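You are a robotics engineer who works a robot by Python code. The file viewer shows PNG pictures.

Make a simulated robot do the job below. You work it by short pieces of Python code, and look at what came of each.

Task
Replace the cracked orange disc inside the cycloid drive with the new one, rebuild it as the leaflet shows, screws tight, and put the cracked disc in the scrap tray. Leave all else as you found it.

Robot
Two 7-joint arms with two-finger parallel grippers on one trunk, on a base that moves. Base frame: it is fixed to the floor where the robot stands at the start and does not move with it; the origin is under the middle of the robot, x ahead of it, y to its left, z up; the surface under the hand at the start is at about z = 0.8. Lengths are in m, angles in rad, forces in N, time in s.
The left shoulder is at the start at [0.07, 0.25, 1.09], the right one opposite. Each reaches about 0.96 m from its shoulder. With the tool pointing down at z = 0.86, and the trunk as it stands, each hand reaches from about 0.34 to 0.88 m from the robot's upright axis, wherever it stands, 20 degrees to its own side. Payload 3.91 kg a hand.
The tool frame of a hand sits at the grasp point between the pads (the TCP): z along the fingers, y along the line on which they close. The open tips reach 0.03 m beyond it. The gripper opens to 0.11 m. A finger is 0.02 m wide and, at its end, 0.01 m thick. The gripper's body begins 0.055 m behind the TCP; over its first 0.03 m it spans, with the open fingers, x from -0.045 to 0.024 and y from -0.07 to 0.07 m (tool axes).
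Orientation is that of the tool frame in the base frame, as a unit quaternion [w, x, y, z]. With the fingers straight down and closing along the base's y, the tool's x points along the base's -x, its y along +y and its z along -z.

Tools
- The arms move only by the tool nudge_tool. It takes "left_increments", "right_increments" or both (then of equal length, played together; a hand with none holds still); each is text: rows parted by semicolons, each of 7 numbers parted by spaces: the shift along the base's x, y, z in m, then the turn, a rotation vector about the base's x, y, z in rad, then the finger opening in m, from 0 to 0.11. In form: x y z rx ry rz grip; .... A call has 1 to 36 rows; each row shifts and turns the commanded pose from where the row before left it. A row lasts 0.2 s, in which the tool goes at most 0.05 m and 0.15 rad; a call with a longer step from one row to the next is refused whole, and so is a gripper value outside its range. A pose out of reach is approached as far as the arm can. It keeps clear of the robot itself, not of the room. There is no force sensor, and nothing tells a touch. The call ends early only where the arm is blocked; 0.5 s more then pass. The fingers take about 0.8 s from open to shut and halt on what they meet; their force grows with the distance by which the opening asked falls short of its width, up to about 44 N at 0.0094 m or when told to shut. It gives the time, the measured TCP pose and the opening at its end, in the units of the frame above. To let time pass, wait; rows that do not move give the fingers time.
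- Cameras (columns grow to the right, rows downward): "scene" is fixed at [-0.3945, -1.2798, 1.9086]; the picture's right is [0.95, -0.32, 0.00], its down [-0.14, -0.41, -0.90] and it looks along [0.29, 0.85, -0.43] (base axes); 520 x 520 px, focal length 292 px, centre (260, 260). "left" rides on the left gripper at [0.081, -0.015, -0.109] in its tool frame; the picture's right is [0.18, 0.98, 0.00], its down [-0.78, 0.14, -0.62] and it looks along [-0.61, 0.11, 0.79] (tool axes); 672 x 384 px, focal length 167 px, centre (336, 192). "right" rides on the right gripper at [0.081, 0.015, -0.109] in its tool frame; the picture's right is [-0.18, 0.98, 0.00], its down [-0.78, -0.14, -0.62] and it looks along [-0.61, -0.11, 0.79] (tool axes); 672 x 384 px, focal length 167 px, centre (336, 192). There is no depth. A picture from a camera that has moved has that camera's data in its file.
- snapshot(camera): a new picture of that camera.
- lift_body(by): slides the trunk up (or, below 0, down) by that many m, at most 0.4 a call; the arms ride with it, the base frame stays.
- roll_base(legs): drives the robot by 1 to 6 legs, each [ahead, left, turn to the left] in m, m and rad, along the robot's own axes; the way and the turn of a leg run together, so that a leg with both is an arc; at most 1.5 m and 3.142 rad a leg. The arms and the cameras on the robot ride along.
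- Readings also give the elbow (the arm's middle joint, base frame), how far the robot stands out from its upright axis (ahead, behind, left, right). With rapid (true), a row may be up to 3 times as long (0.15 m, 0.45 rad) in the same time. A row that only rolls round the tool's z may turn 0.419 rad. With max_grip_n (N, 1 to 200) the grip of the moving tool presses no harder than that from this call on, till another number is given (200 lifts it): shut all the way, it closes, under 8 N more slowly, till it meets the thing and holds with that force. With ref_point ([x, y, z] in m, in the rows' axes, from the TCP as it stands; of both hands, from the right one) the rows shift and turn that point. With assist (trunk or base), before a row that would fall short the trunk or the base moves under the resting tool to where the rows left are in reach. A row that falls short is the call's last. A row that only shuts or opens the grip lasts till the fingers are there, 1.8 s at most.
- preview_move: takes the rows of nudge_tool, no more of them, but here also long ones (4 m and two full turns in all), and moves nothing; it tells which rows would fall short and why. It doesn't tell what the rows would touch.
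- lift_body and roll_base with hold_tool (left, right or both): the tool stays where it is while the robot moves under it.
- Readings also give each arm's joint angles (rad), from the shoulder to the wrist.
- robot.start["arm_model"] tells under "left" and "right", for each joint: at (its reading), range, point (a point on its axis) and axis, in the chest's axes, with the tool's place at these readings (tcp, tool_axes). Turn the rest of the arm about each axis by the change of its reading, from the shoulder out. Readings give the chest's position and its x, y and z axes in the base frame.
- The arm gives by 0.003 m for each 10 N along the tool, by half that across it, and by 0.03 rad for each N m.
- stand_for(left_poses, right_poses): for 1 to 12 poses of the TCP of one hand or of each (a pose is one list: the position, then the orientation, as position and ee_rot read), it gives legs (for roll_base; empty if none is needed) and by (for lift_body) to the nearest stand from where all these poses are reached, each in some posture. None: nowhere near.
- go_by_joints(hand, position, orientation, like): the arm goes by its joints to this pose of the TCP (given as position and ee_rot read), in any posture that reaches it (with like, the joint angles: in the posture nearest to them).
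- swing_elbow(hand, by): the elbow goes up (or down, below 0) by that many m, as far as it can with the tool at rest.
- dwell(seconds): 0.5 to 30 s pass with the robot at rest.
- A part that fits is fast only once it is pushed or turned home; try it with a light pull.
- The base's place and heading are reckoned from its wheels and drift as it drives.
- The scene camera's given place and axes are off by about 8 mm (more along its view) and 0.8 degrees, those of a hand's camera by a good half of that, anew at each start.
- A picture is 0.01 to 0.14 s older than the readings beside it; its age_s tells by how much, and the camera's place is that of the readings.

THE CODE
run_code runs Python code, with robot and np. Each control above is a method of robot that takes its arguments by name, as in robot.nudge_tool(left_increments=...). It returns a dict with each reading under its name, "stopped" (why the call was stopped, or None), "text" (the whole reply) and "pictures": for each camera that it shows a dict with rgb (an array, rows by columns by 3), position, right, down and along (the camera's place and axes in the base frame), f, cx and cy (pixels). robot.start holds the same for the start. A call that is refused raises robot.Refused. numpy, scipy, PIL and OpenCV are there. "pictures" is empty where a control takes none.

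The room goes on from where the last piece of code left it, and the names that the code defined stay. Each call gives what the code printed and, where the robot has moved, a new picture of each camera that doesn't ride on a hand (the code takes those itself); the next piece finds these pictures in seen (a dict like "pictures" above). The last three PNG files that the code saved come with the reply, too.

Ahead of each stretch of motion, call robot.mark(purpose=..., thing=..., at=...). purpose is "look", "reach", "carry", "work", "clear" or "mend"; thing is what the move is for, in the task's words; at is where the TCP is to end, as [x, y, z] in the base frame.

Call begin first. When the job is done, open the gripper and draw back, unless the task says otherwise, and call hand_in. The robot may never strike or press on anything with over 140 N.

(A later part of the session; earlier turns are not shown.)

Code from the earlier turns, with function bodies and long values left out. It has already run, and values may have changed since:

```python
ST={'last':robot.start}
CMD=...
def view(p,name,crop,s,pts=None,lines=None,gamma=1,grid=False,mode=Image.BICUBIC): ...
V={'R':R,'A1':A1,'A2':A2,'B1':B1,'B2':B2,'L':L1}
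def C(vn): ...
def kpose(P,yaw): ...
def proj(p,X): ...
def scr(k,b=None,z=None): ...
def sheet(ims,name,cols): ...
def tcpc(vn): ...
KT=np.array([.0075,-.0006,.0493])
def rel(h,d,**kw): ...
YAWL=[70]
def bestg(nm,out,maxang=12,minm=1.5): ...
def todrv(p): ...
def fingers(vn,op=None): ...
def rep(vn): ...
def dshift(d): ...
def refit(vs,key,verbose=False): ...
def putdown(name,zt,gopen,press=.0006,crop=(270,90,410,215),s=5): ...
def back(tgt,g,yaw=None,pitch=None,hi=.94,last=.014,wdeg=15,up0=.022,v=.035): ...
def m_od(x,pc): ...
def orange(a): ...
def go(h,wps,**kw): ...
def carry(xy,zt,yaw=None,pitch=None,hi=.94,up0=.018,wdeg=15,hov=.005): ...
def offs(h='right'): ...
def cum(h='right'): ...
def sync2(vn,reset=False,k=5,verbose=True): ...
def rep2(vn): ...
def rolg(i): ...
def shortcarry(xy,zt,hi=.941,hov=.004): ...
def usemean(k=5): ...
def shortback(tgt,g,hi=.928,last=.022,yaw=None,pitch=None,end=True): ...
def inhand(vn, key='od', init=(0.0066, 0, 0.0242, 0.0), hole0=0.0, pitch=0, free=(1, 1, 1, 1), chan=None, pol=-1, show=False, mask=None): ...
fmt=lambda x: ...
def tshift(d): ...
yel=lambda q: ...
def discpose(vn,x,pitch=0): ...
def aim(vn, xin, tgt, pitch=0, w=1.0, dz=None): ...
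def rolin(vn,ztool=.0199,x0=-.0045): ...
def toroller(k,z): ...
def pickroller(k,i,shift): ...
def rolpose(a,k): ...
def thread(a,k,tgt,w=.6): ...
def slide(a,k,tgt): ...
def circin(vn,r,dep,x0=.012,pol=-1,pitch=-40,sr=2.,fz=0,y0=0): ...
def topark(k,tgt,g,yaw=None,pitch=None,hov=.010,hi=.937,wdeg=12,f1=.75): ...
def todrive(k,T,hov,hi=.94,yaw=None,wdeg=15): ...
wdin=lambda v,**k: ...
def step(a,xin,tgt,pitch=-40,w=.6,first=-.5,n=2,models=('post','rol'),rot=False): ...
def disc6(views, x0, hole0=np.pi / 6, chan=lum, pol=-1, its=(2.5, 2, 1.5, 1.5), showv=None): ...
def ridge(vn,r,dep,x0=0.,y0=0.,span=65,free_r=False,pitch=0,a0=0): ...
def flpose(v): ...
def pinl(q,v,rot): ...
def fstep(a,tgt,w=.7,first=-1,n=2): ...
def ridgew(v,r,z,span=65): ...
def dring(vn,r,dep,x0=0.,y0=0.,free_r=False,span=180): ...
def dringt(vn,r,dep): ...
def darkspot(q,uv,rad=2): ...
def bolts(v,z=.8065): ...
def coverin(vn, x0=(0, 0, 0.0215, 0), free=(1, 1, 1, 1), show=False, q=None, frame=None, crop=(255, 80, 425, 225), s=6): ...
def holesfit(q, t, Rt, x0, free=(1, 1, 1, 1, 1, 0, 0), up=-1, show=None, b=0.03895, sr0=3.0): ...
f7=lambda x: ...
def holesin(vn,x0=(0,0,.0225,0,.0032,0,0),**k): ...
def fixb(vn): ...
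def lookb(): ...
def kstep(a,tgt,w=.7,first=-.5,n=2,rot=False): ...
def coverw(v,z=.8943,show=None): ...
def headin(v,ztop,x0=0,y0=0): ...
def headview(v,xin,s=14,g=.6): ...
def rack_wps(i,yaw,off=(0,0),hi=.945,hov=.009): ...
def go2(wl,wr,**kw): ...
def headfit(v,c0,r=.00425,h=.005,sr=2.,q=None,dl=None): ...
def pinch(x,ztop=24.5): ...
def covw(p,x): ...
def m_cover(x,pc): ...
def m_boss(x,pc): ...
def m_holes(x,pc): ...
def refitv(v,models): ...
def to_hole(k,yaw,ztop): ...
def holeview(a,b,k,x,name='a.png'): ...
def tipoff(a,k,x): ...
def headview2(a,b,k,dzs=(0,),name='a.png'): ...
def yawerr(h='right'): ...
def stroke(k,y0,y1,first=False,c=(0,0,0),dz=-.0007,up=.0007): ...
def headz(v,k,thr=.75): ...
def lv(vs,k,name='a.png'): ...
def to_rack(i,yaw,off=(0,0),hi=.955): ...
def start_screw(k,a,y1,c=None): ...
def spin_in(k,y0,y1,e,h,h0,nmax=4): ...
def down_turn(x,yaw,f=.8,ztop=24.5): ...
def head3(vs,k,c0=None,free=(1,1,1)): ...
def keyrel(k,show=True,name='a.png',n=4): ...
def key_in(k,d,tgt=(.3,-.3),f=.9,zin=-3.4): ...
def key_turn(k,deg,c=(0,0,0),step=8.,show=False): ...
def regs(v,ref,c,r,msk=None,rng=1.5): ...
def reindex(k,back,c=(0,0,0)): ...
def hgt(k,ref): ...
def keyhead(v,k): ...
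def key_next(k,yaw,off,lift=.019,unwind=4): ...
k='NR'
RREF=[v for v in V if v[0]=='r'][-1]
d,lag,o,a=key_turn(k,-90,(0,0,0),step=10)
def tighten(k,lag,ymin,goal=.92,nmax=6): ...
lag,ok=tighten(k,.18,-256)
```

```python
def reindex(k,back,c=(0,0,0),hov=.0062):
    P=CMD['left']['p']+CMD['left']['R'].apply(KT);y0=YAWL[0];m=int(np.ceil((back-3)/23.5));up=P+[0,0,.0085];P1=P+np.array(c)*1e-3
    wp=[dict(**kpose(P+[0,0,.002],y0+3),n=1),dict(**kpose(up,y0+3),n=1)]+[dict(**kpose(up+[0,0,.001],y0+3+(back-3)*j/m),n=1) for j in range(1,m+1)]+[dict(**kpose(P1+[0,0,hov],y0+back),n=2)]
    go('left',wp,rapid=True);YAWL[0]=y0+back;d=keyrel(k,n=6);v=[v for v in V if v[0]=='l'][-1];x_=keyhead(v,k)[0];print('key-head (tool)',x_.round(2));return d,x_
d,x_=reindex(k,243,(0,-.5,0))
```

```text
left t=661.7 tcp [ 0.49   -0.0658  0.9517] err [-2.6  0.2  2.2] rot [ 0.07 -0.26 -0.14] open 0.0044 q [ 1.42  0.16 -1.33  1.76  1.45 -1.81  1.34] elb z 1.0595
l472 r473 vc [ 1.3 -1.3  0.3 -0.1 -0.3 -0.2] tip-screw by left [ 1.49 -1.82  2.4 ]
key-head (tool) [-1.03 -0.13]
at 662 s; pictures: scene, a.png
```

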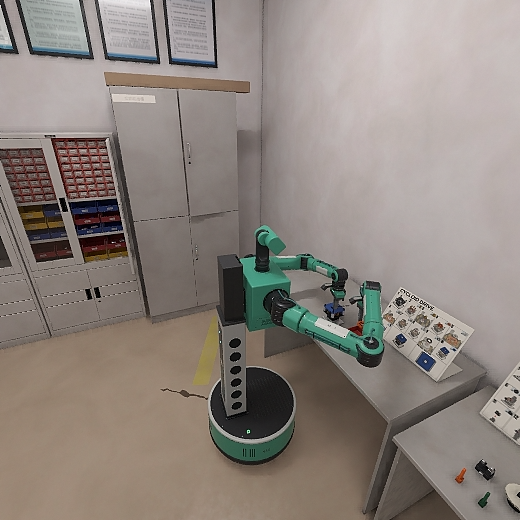

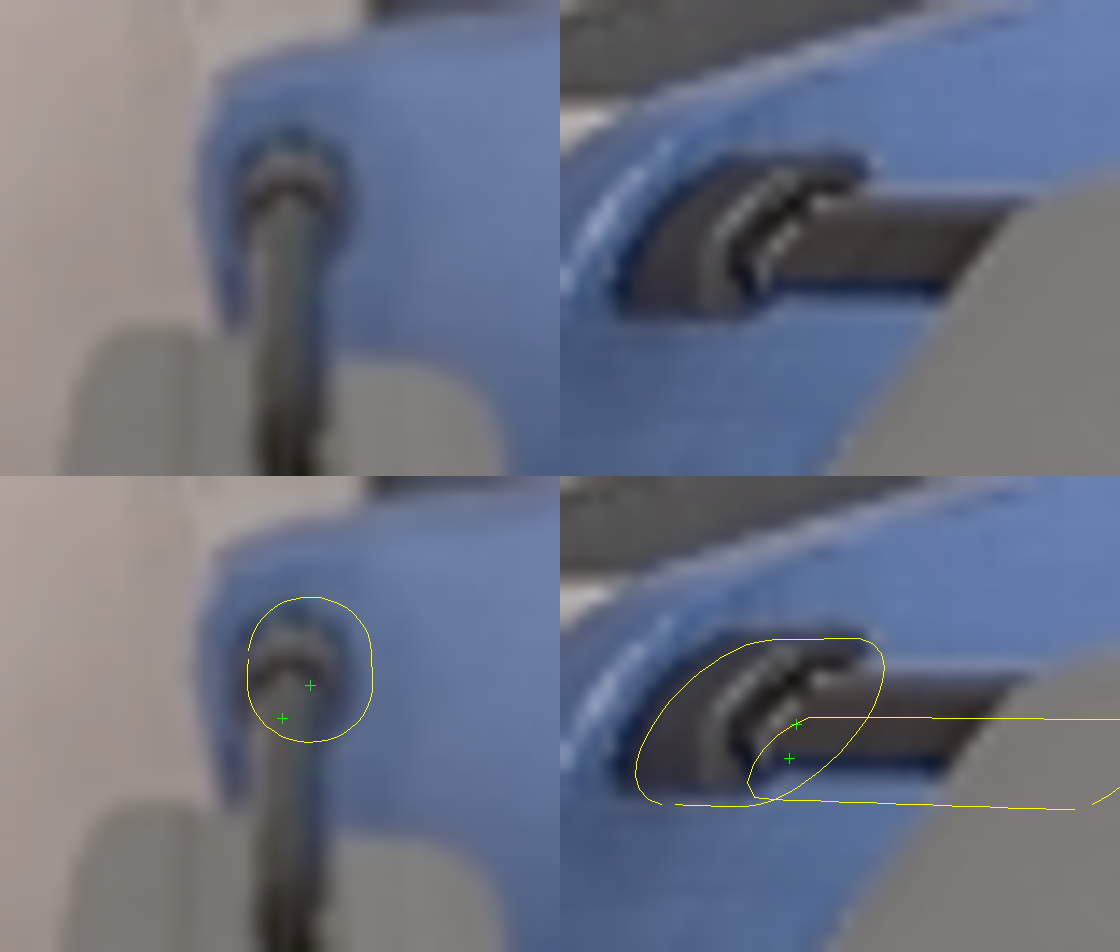

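```python
def press_in(k,x_,dz,f=.7):
    c=CMD['left']['R'].apply(np.r_[(np.array([-.3,-.25])-x_)*f,0])
    go('left',[rel('left',[c[0],c[1],-1.5],n=1),rel('left',[c[0],c[1],dz],n=2),dict(n=1)]);d=keyrel(k);v=[v for v in V if v[0]=='l'][-1];print('key-head (tool)',keyhead(v,k)[0].round(2),'lag',yawerr('left'));return d
d=press_in(k,x_,-6.2)
if d[2]<-.0015:
    lag,ok=tighten(k,.4,-250,nmax=2);print(lag,ok,'head',hgt(k,RREF));keyrel(k)
```

```text
left t=662.8 tcp [ 0.4898 -0.0656  0.9464] err [-2.3  0.3  3.1] rot [ 0.02 -0.11 -0.19] open 0.0044 q [ 1.45  0.17 -1.39  1.76  1.48 -1.75  1.34] elb z 1.076
l474 r475 vc [ 1.3 -1.3  0.7 -0.1 -0.4 -0.2] tip-screw by left [ 1.22 -1.75 -2.48]
key-head (tool) [-0.63 -0.2 ] lag [-0.01 -0.11 -0.21]
l476 t 664.5 yaw -57 tip [-0.  -2.1 -1.6] zerr 3.9 lag [0.06 0.36 0.54] [-0.    0.22  0.49] open 0.0045 q7 0.59
l477 t 665.9 yaw -91 tip [ 0.6 -1.8 -2.4] zerr 2.9 lag [-0.08  0.24  1.24] [-0.18  0.24  1.09] open 0.0044 q7 0.021
1.1641584988258458 True head -0.17
l479 r480 vc [ 0.8 -0.9  0.7 -0.1 -0.1 -0.6] tip-screw by left [ 0.61 -1.85 -2.39]
at 666 s; pictures: scene, a.png
```

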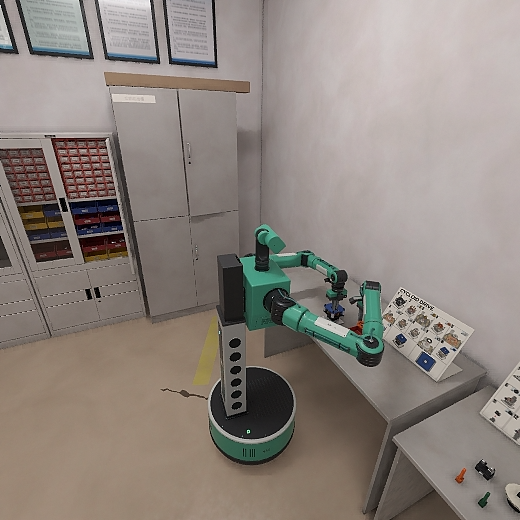

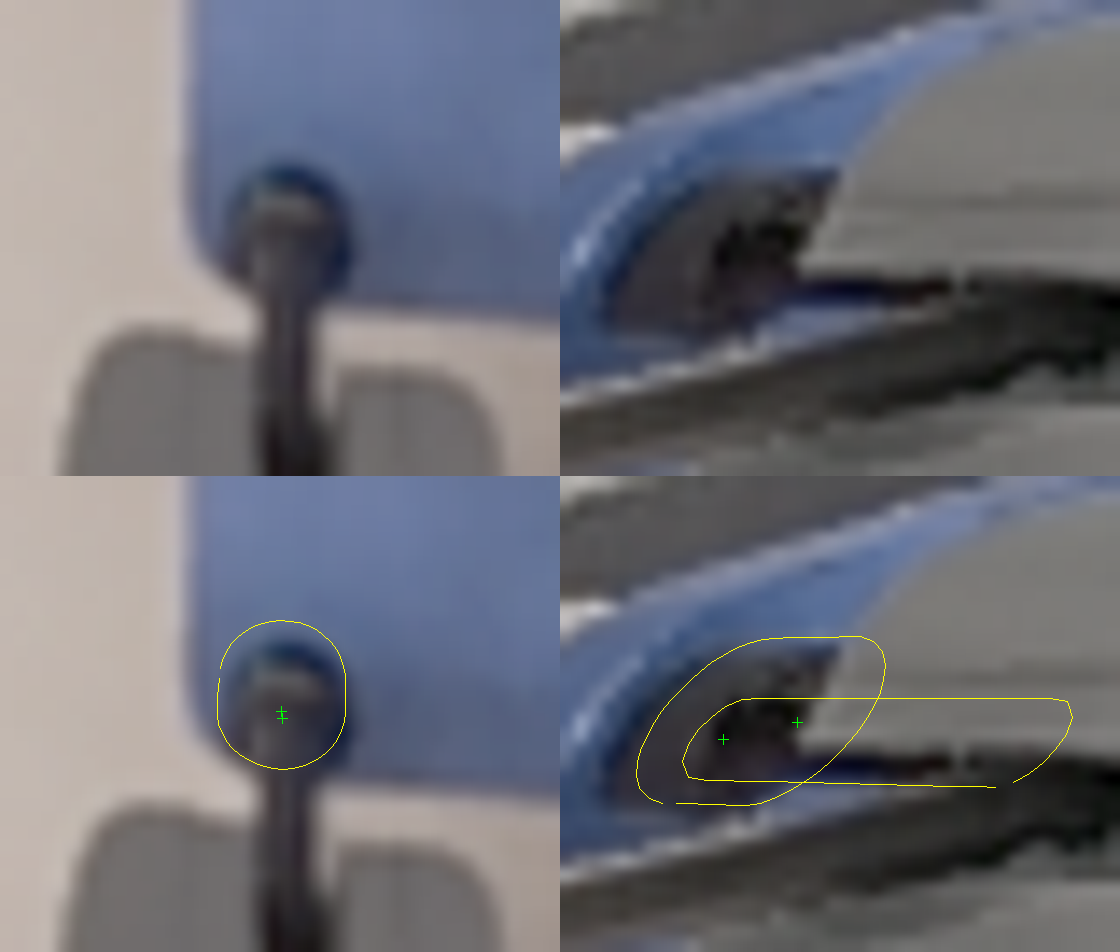

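```python
P=CMD['left']['p']+CMD['left']['R'].apply(KT);print('cmd-screw',(P-scr(k))*1e3)
k='FR';d,x_=key_next(k,86,(2.5,-1.0,-3.2),lift=.012);v=[v for v in V if v[0]=='l'][-1]
```

```text
cmd-screw [ 1.9869 -0.7646 -6.3   ]
left t=669.0 tcp [ 0.5596 -0.0507  0.9504] err [-3.  -0.9  1. ] rot [-0.01 -0.07 -0.1 ] open 0.0042 q [ 1.45  0.18 -1.34  1.58  1.45 -1.77  2.87] elb z 1.0712
l481 r482 vc [ 0.5  1.3  0.9  0.4  0.  -0.1] tip-screw by left [ 0.06 -0.6   1.74]
key-head (tool) [-0.12 -0.04]
at 669 s; pictures: scene, a.png
```

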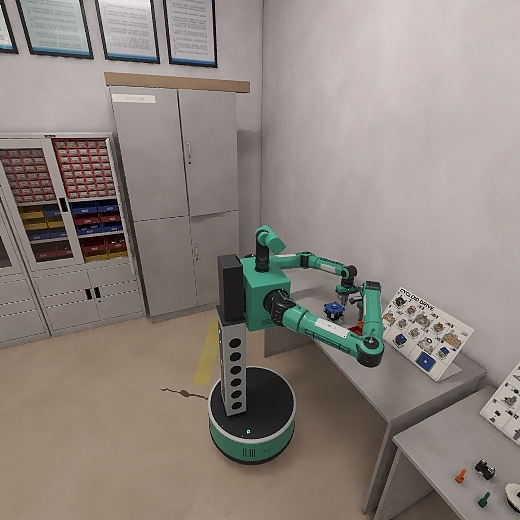

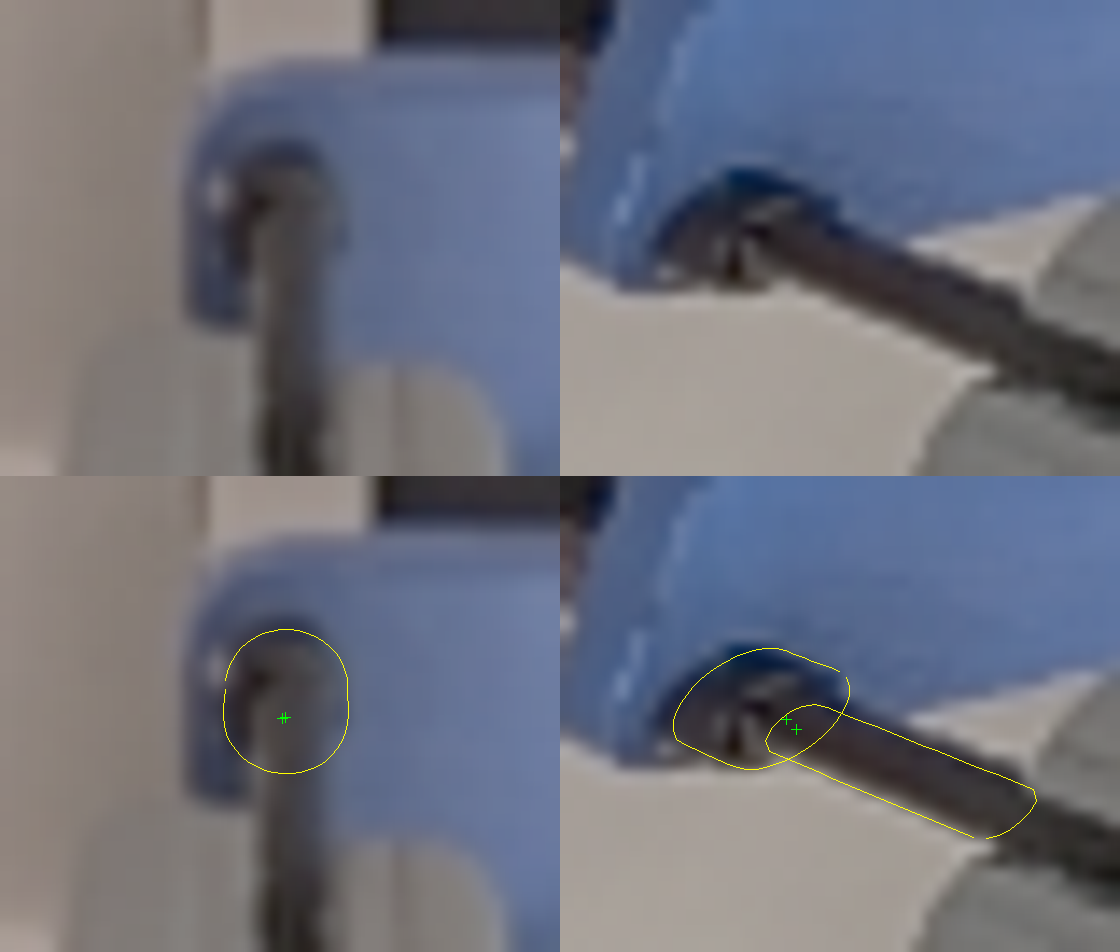

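```python
d=press_in(k,x_,-5.6);RREF=[v for v in V if v[0]=='r'][-1]
v=[v for v in V if v[0]=='l'][-1];assert np.abs(keyhead(v,k)[0]-[-.3,-.25]).max()<1.2
robot.mark(purpose='work',thing='cover screw (tighten with hex key)',at=list(kpose(scr(k)-[0,0,.003],-100)['p']))
d,lag,o,a=key_turn(k,-200,(0,0,0),step=12);print(keyhead(a,k)[0],'head',hgt(k,RREF));keyrel(k);
```

```text
left t=669.8 tcp [ 0.5607 -0.0501  0.9489] err [-2.  -0.5  5.1] rot [-0.1  -0.24 -0.02] open 0.0042 q [ 1.45  0.18 -1.35  1.58  1.44 -1.77  2.87] elb z 1.0697
l483 r484 vc [ 0.1  0.9  0.7  0.3  0.1 -0.1] tip-screw by left [ 0.88 -0.55  0.1 ]
key-head (tool) [-0.33 -0.82] lag [-0.09 -0.24  0.03]
l485 t 673.6 yaw -114 tip [ 0.5 -1.6 -0.3] zerr 5.0 lag [0.45 0.15 0.33] [0.57 0.1  0.39] open 0.0042 q7 -0.595
[-0.3835  0.2552] head 0.7
l487 r488 vc [-0.1 -1.3  0.1 -0.3  0.2 -0.3] tip-screw by left [ 0.45 -1.64 -0.32]
at 674 s; pictures: scene, a.png
```

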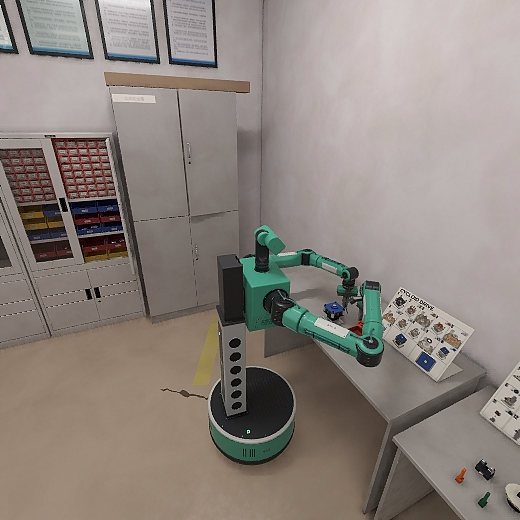

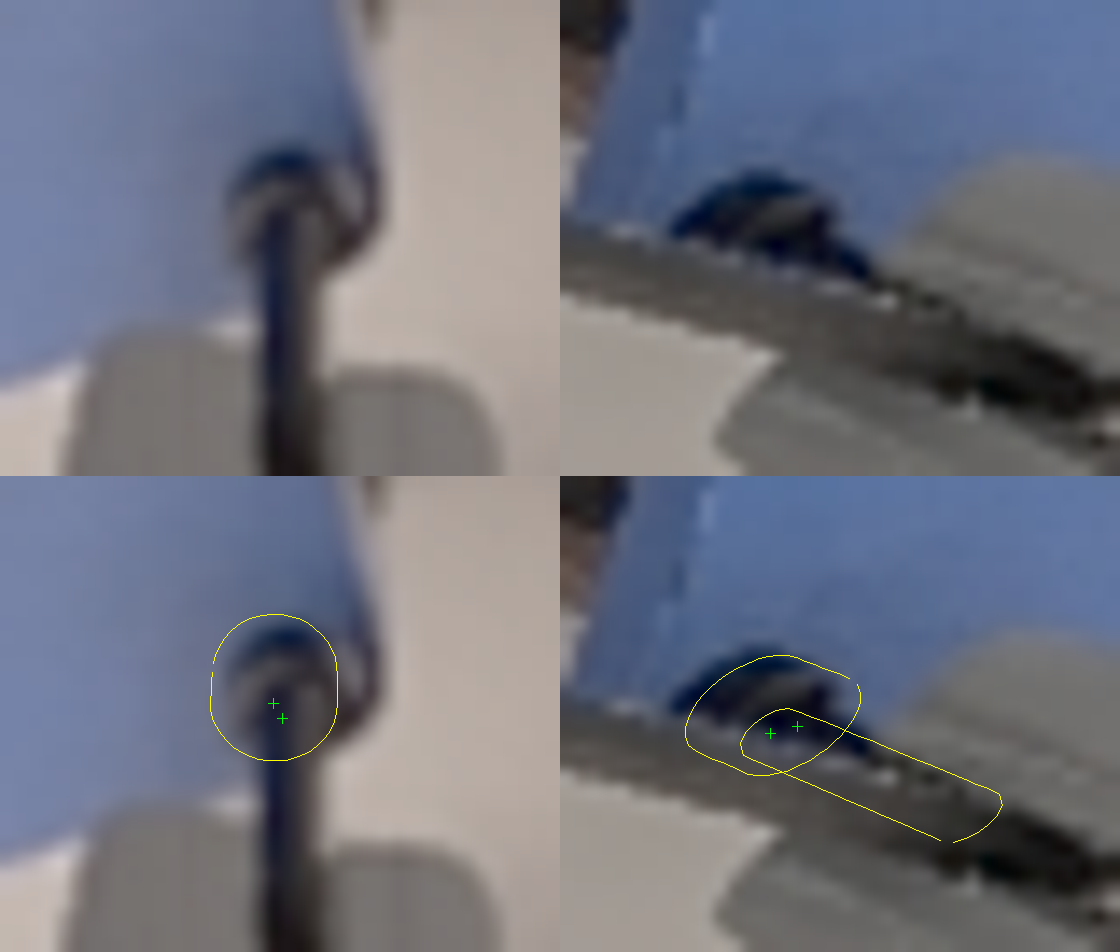

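```python
d,lag,o,a=key_turn(k,-70,(0,0,-.3),step=8.4);print(keyhead(a,k)[0],'head',hgt(k,RREF));keyrel(k);
```

```text
l489 t 675.9 yaw -184 tip [-0.9 -0.4 -4.3] zerr 3.3 lag [0.12 0.11 0.33] [0.14 0.02 0.28] open 0.0042 q7 -1.805
[-3.8124  0.6841] head 0.51
l491 r492 vc [-0.8 -0.4 -0.  -0.1  0.2  0. ] tip-screw by left [-1.02 -0.42 -4.33]
at 676 s; pictures: scene, a.png
```

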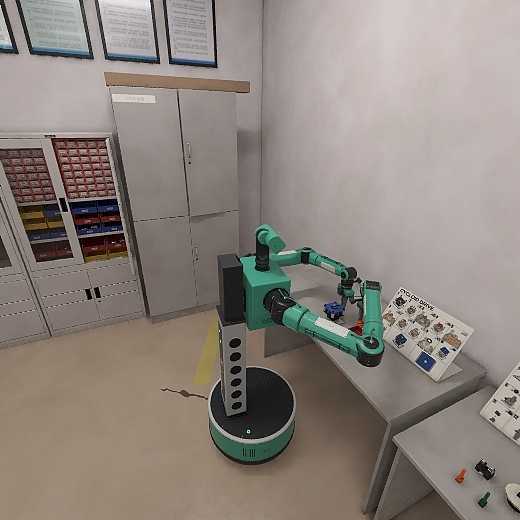

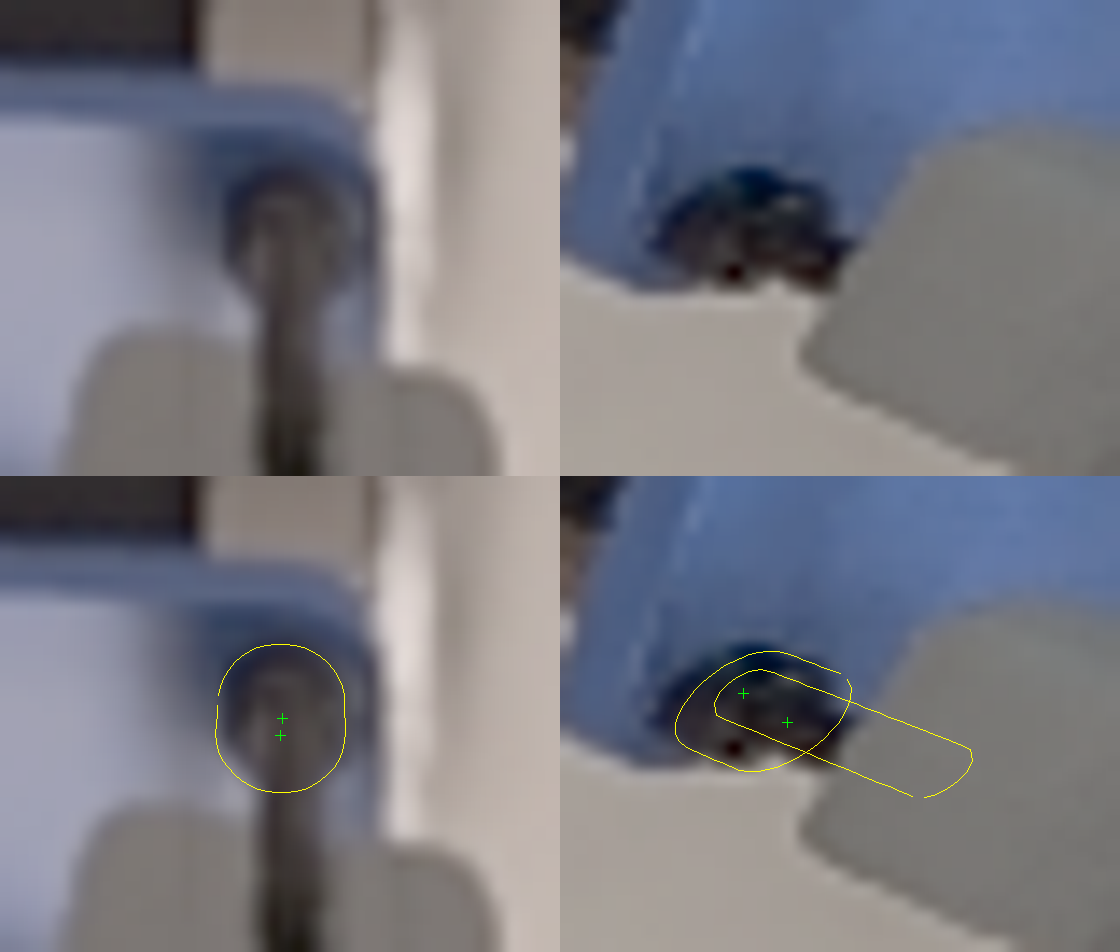

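```python
d,lag,o,a=key_turn(k,-62,(0,0,0),step=8.4)
if lag<.9: d,x_=reindex(k,243,(0,0,0))
```

```text
l493 t 677.8 yaw -246 tip [ 0.4  0.4 -3.1] zerr 2.4 lag [0.19 0.29 0.24] [0.28 0.17 0.35] open 0.0042 q7 -2.902
left t=681.0 tcp [ 0.5687 -0.0571  0.9502] err [-1.6 -0.2  0.5] rot [0.25 0.14 0.06] open 0.0042 q [ 1.51  0.17 -1.42  1.53  1.5  -1.71  1.31] elb z 1.0977
l494 r495 vc [ 1.1 -0.7  1.5  0.  -0.2 -0.5] tip-screw by left [ 2.03 -1.61  2.2 ]
key-head (tool) [-1.56 -0.47]
at 681 s; pictures: scene, a.png
```

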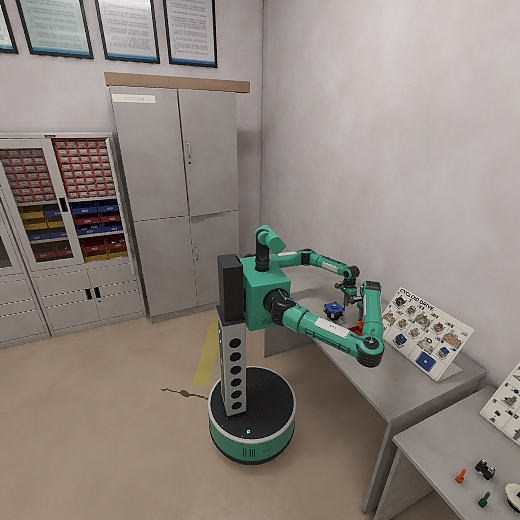

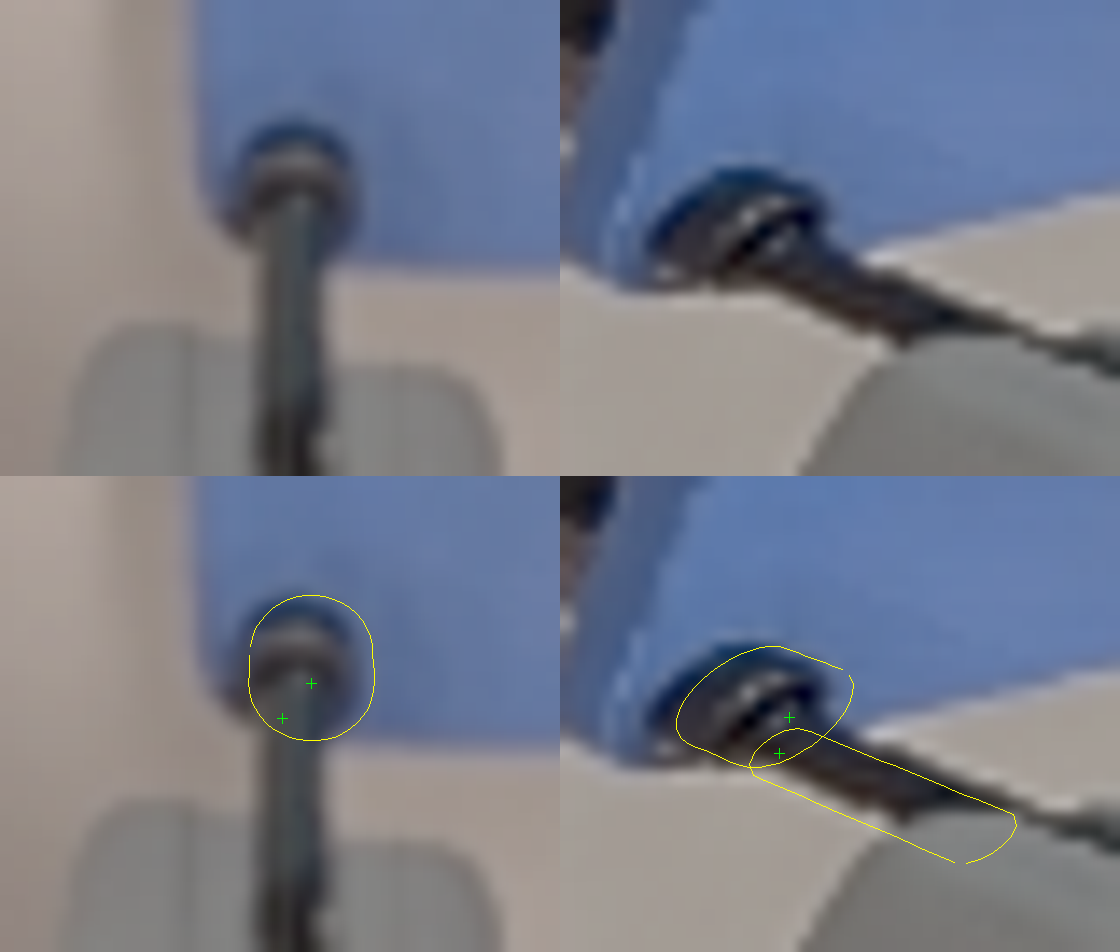

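```python
d=press_in(k,x_,-6.2)
if d[2]<-.0015:
    lag,ok=tighten(k,.4,-245,goal=1.05,nmax=5);print(lag,ok);keyrel(k)
```

```text
left t=682.0 tcp [ 0.5686 -0.0565  0.9483] err [-0.8  0.2  4.8] rot [ 0.04 -0.11 -0.1 ] open 0.0042 q [ 1.5   0.17 -1.42  1.54  1.49 -1.7   1.31] elb z 1.0945
l496 r497 vc [-0.  -0.9  0.8 -0.1  0.1 -0.4] tip-screw by left [ 1.   -1.41 -0.57]
key-head (tool) [-0.54 -0.12] lag [0.   0.   0.02]
at 682 s; pictures: scene, a.png
```

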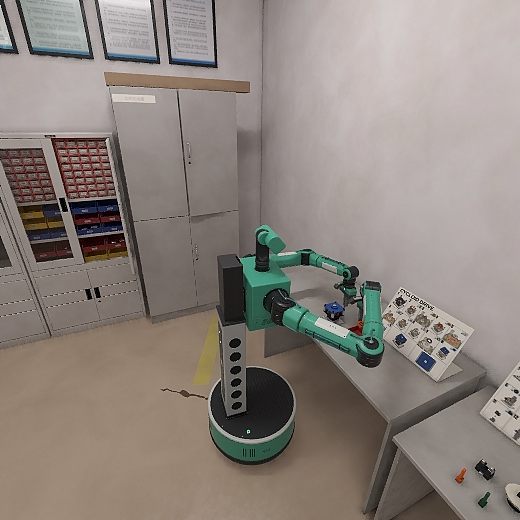

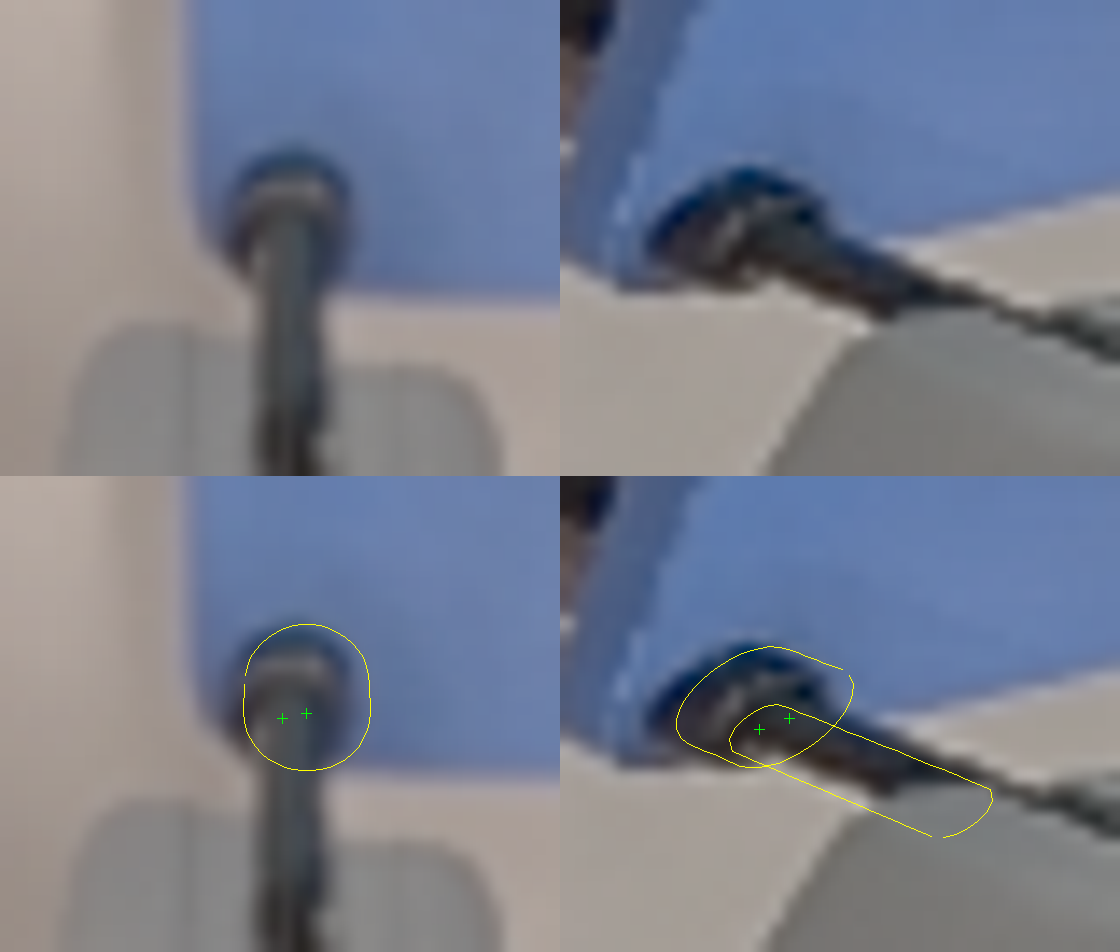

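```python
d,lag,o,a=key_turn(k,-60,(0,0,0),step=7.6)
if d[2]<-.0012 and lag<.95:
    lag,ok=tighten(k,lag,-245,goal=1.05,nmax=5);print(lag,ok)
keyrel(k);
```

```text
l498 t 684.0 yaw -63 tip [ 0.5 -2.1 -1.3] zerr 5.0 lag [0.32 0.08 0.84] [ 0.22 -0.02  0.98] open 0.0042 q7 0.288
l499 r500 vc [-0.1 -0.6  0.7 -0.2 -0.  -0.5] tip-screw by left [ 0.52 -2.05 -1.28]
at 684 s; pictures: scene, a.png
```

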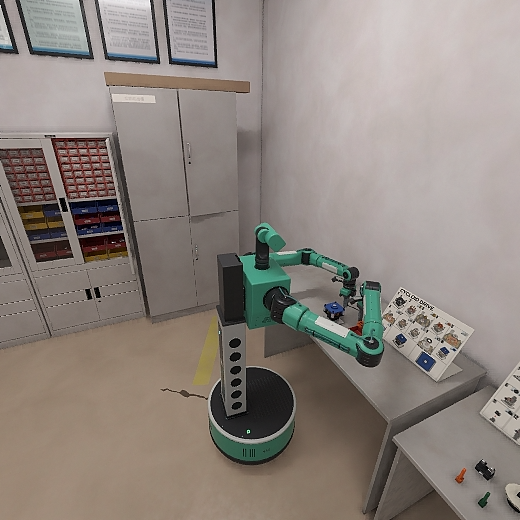

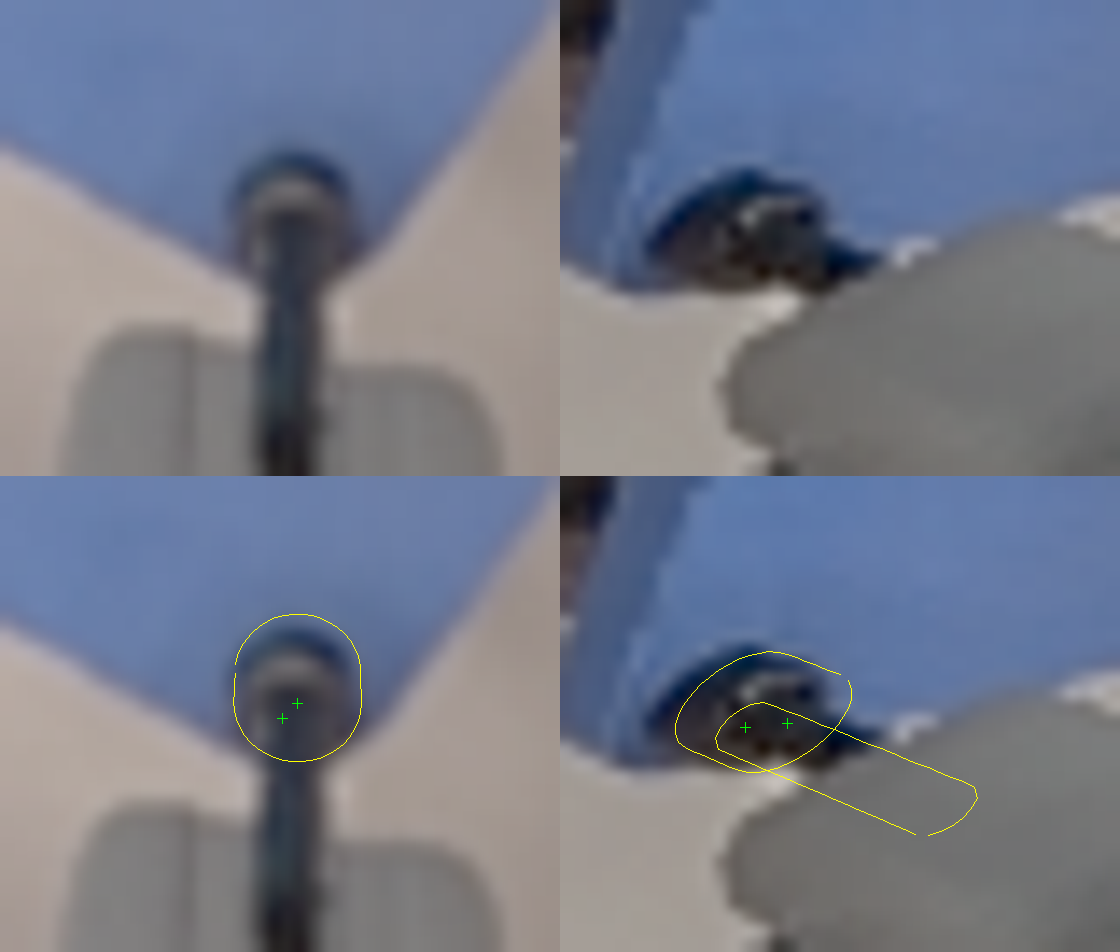

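```python
d,lag,o,a=key_turn(k,-12,(0,0,0),step=6.1);print(ST['move'].keys());print({kk:ST['move'][kk] for kk in ST['move'] if 'chest' in kk})
```

```text
l501 t 684.8 yaw -75 tip [ 0.2 -2.1 -1.4] zerr 6.4 lag [-0.11  0.23  0.85] [-0.09  0.16  0.85] open 0.0043 q7 0.079
dict_keys(['stopped', 'text', 't', 'left_position', 'left_ee_rot', 'left_opening', 'left_joint angles', 'left_elbow', 'right_position', 'right_ee_rot', 'right_opening', 'right_joint angles', 'right_elbow', "left joints allow a turn about the tool's z of", 'trunk travel left (down, up)', 'robot x, y, heading', 'stands out', 'chest position', 'chest axes', 'pictures'])
{'chest position': [0.0041, -0.0025, 1.1292], 'chest axes': [[1.0, 0.0, -0.0032], [0.0, 1.0, 0.0011], [0.0032, -0.0011, 1.0]]}
at 685 s; pictures: scene
```

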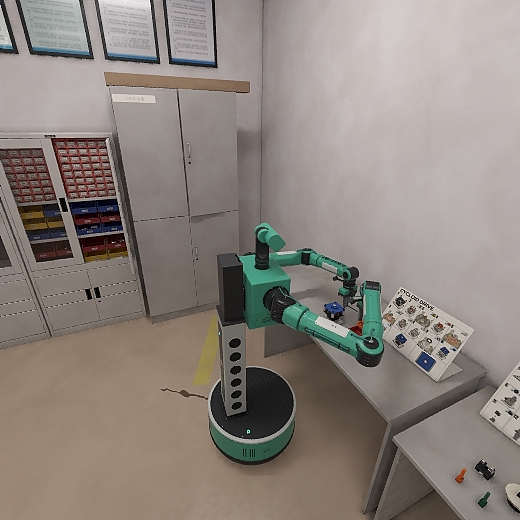

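```python
d,lag,o,a=key_turn(k,6,(0,0,0),step=6.1)
d,lag,o,a=key_turn(k,-18,(0,0,0),step=6.1)
for i in range(3):
    if d[2]>-.0008 or lag>1.3 or o>.0048: break
    d,lag,o,a=key_turn(k,-11,(0,0,0),step=5.6)
keyrel(k);
```

```text
l502 t 685.3 yaw -69 tip [ 0.5 -2.1 -3.5] zerr 3.3 lag [0.19 0.28 0.03] [0.19 0.27 0.06] open 0.0042 q7 0.168
l503 t 686.2 yaw -87 tip [ 0.2 -2.2 -3.3] zerr 2.2 lag [-0.25  0.07  1.05] [-0.25  0.03  1.02] open 0.0043 q7 -0.122
l504 t 686.9 yaw -98 tip [ 0.  -2.1 -3.6] zerr 3.7 lag [0.1  0.24 1.19] [0.06 0.11 1.22] open 0.0043 q7 -0.307
l505 t 687.6 yaw -109 tip [-0.  -2.  -3.5] zerr 2.9 lag [ 0.13 -0.19  1.02] [ 0.11 -0.04  0.91] open 0.0046 q7 -0.496
l506 t 688.3 yaw -120 tip [ 0.3 -1.8 -3.1] zerr 3.2 lag [ 0.16 -0.04  0.93] [ 0.17 -0.05  1.07] open 0.0046 q7 -0.682
l507 r508 vc [ 0.5 -1.4  1.4 -0.4  0.2 -0.2] tip-screw by left [ 0.26 -1.84 -3.11]
at 688 s; pictures: scene, a.png
```

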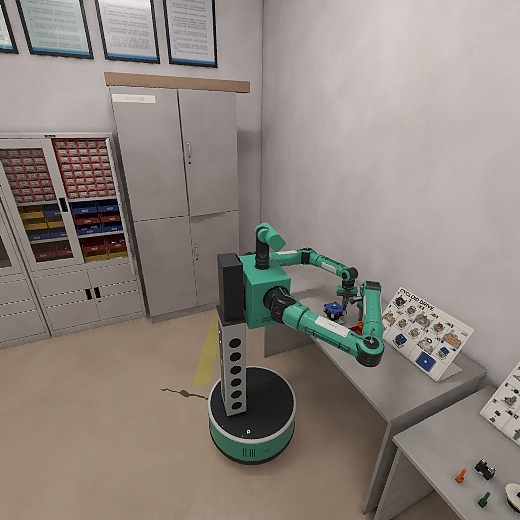

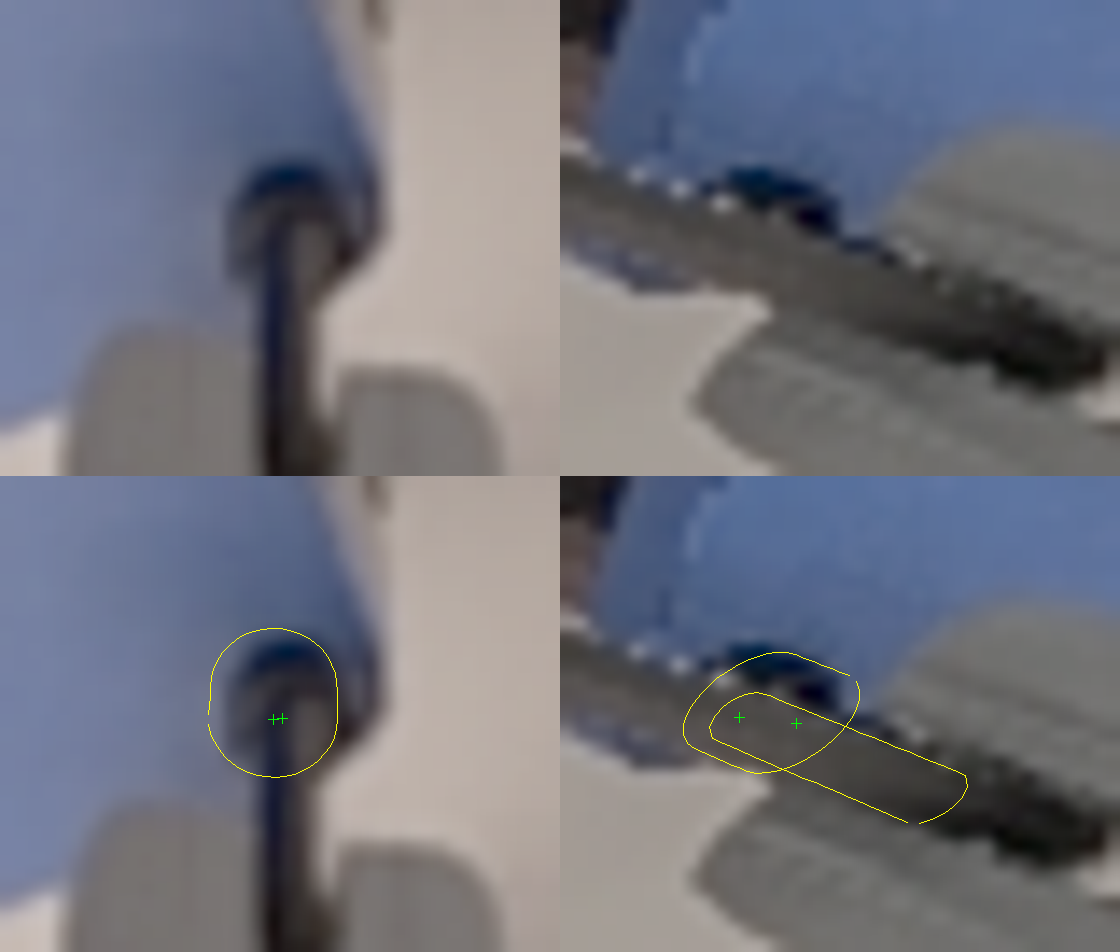

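```python
def legview(vl,vr):
    t,Rt=tcpc(vl);q=C(vr);Pk=lambda a:proj(q,t+Rt.apply(np.array([[KT[0],KT[1],.0175],[KT[0]-.088*np.cos(a),KT[1]+.088*np.sin(a),.0175]])))
    u=proj(q,t+Rt.apply([-.03,0,.02])).astype(int)
    return np.array(view(q,None,(u[0]-110,u[1]-50,u[0]+90,u[1]+50),5,gamma=.7,lines=[Pk(0),Pk(.1),Pk(-.1)]))
sheet([legview('l487','r488'),legview('l507','r508')],'a.png',1)
sheet([np.array(view(V[v],None,(306,140,366,215),8,gamma=.6)) for v in('l487','l503','l505','l507')],'b.png',4)
```

```text
at 688 s; pictures: a.png, b.png
```

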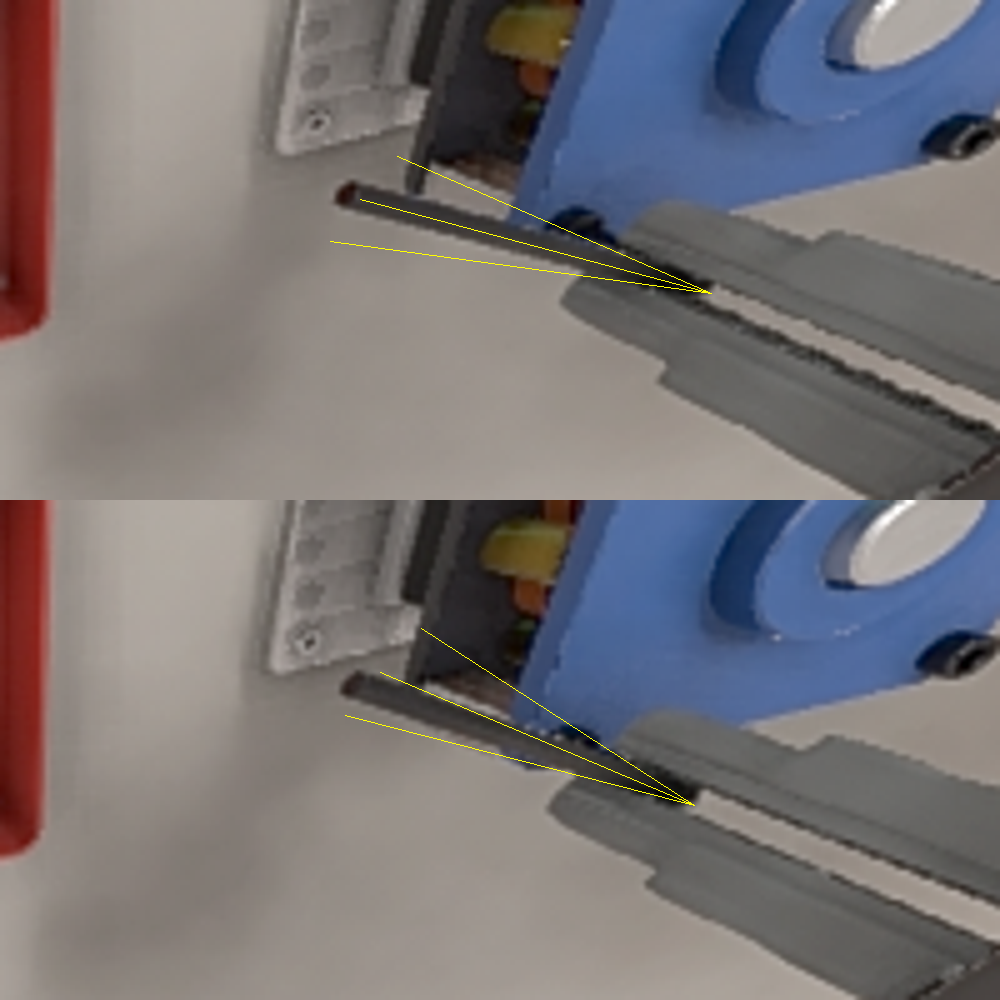

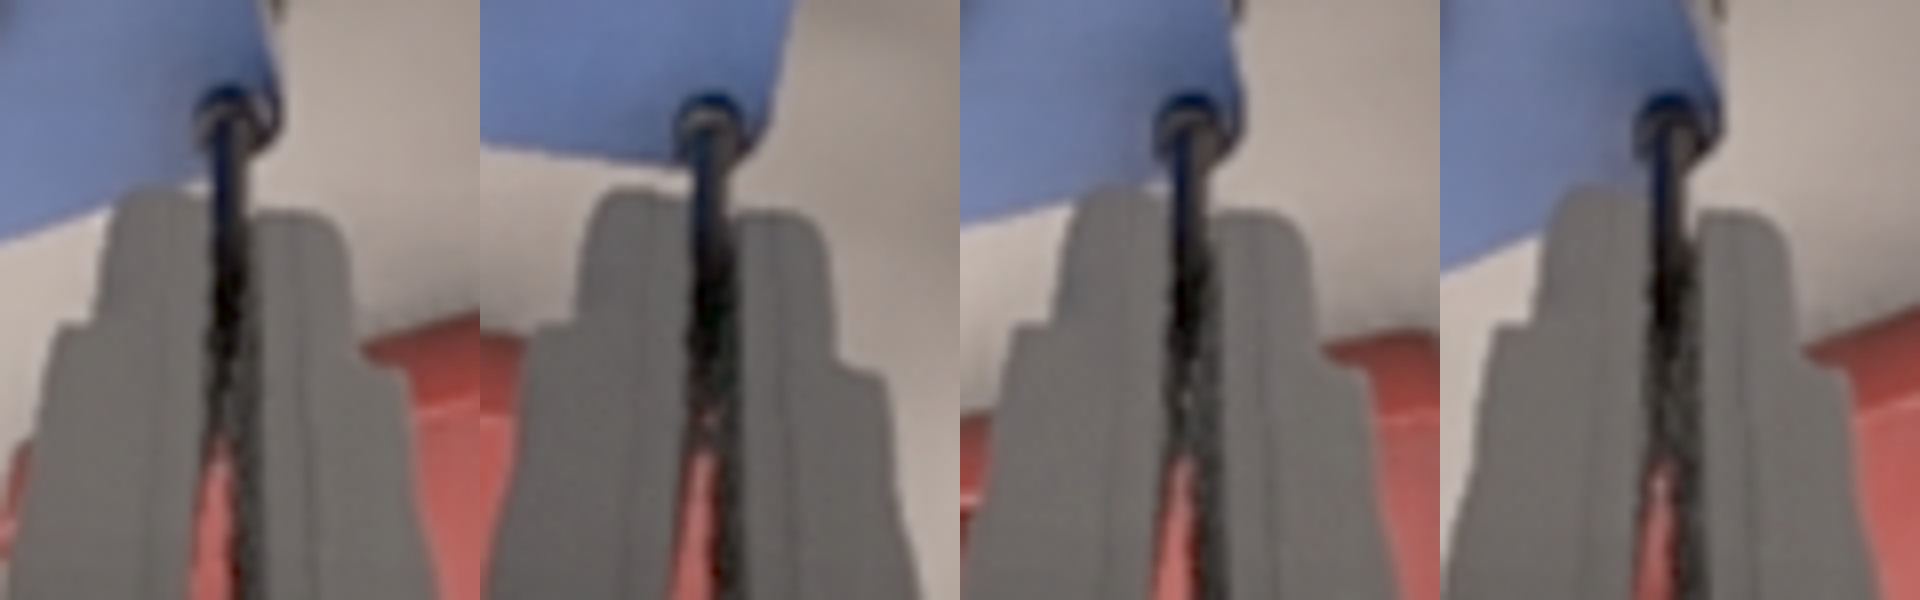

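View /workdir/runs/start0/a.png

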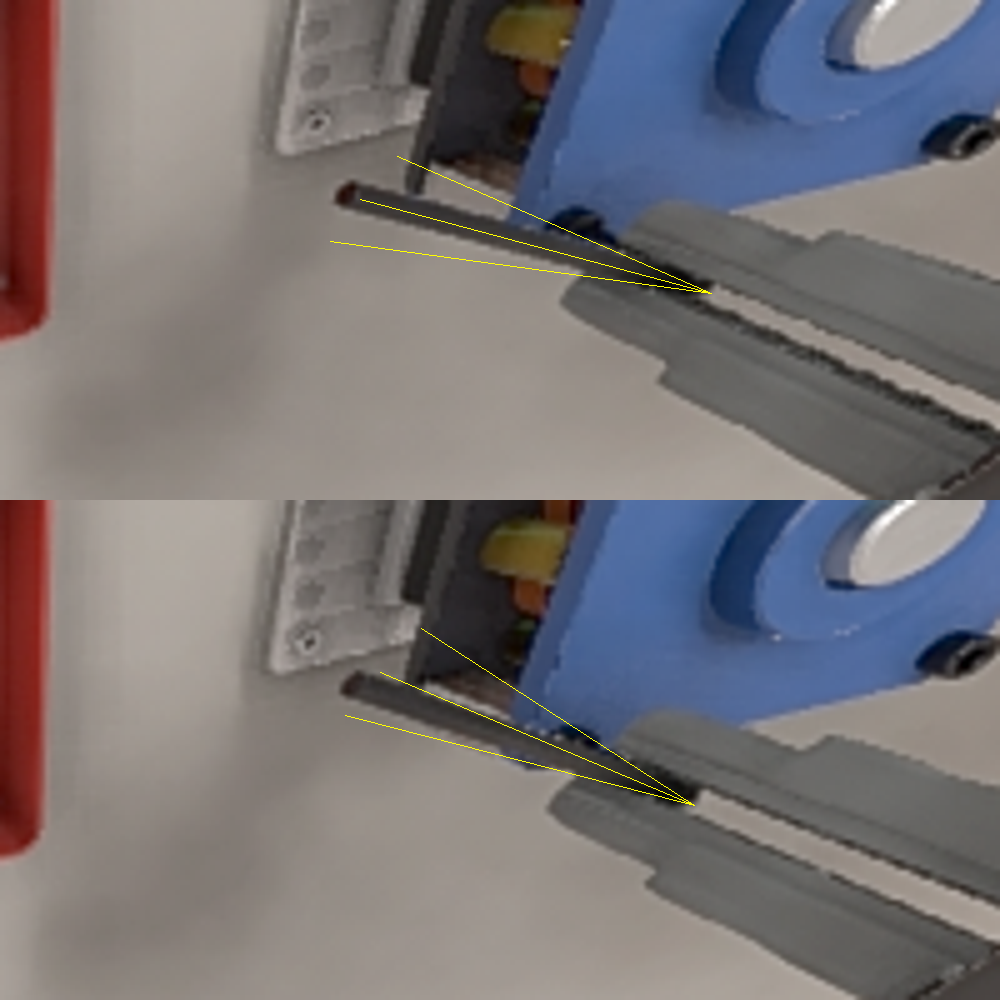

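```python
P=CMD['left']['p']+CMD['left']['R'].apply(KT);print('cmd-screw',(P-scr(k))*1e3)
k='NL';d,x_=key_next(k,76,(1.9,-.6,-3.0),lift=.019,unwind=6);v=[v for v in V if v[0]=='l'][-1]
```

```text
cmd-screw [ 1.7817 -0.69   -6.1   ]
left t=691.3 tcp [0.4754 0.0199 0.9509] err [-2.5 -0.4  1.3] rot [0.15 0.3  0.03] open 0.0043 q [ 1.44  0.39 -1.39  1.96  1.51 -1.74  2.88] elb z 1.0811
l509 r510 vc [ 1.5 -0.3  0.4  0.1 -0.3 -0.3] tip-screw by left [ 0.75 -1.14  1.64]
key-head (tool) [-0.58 -0.  ]
at 691 s; pictures: scene, a.png
```

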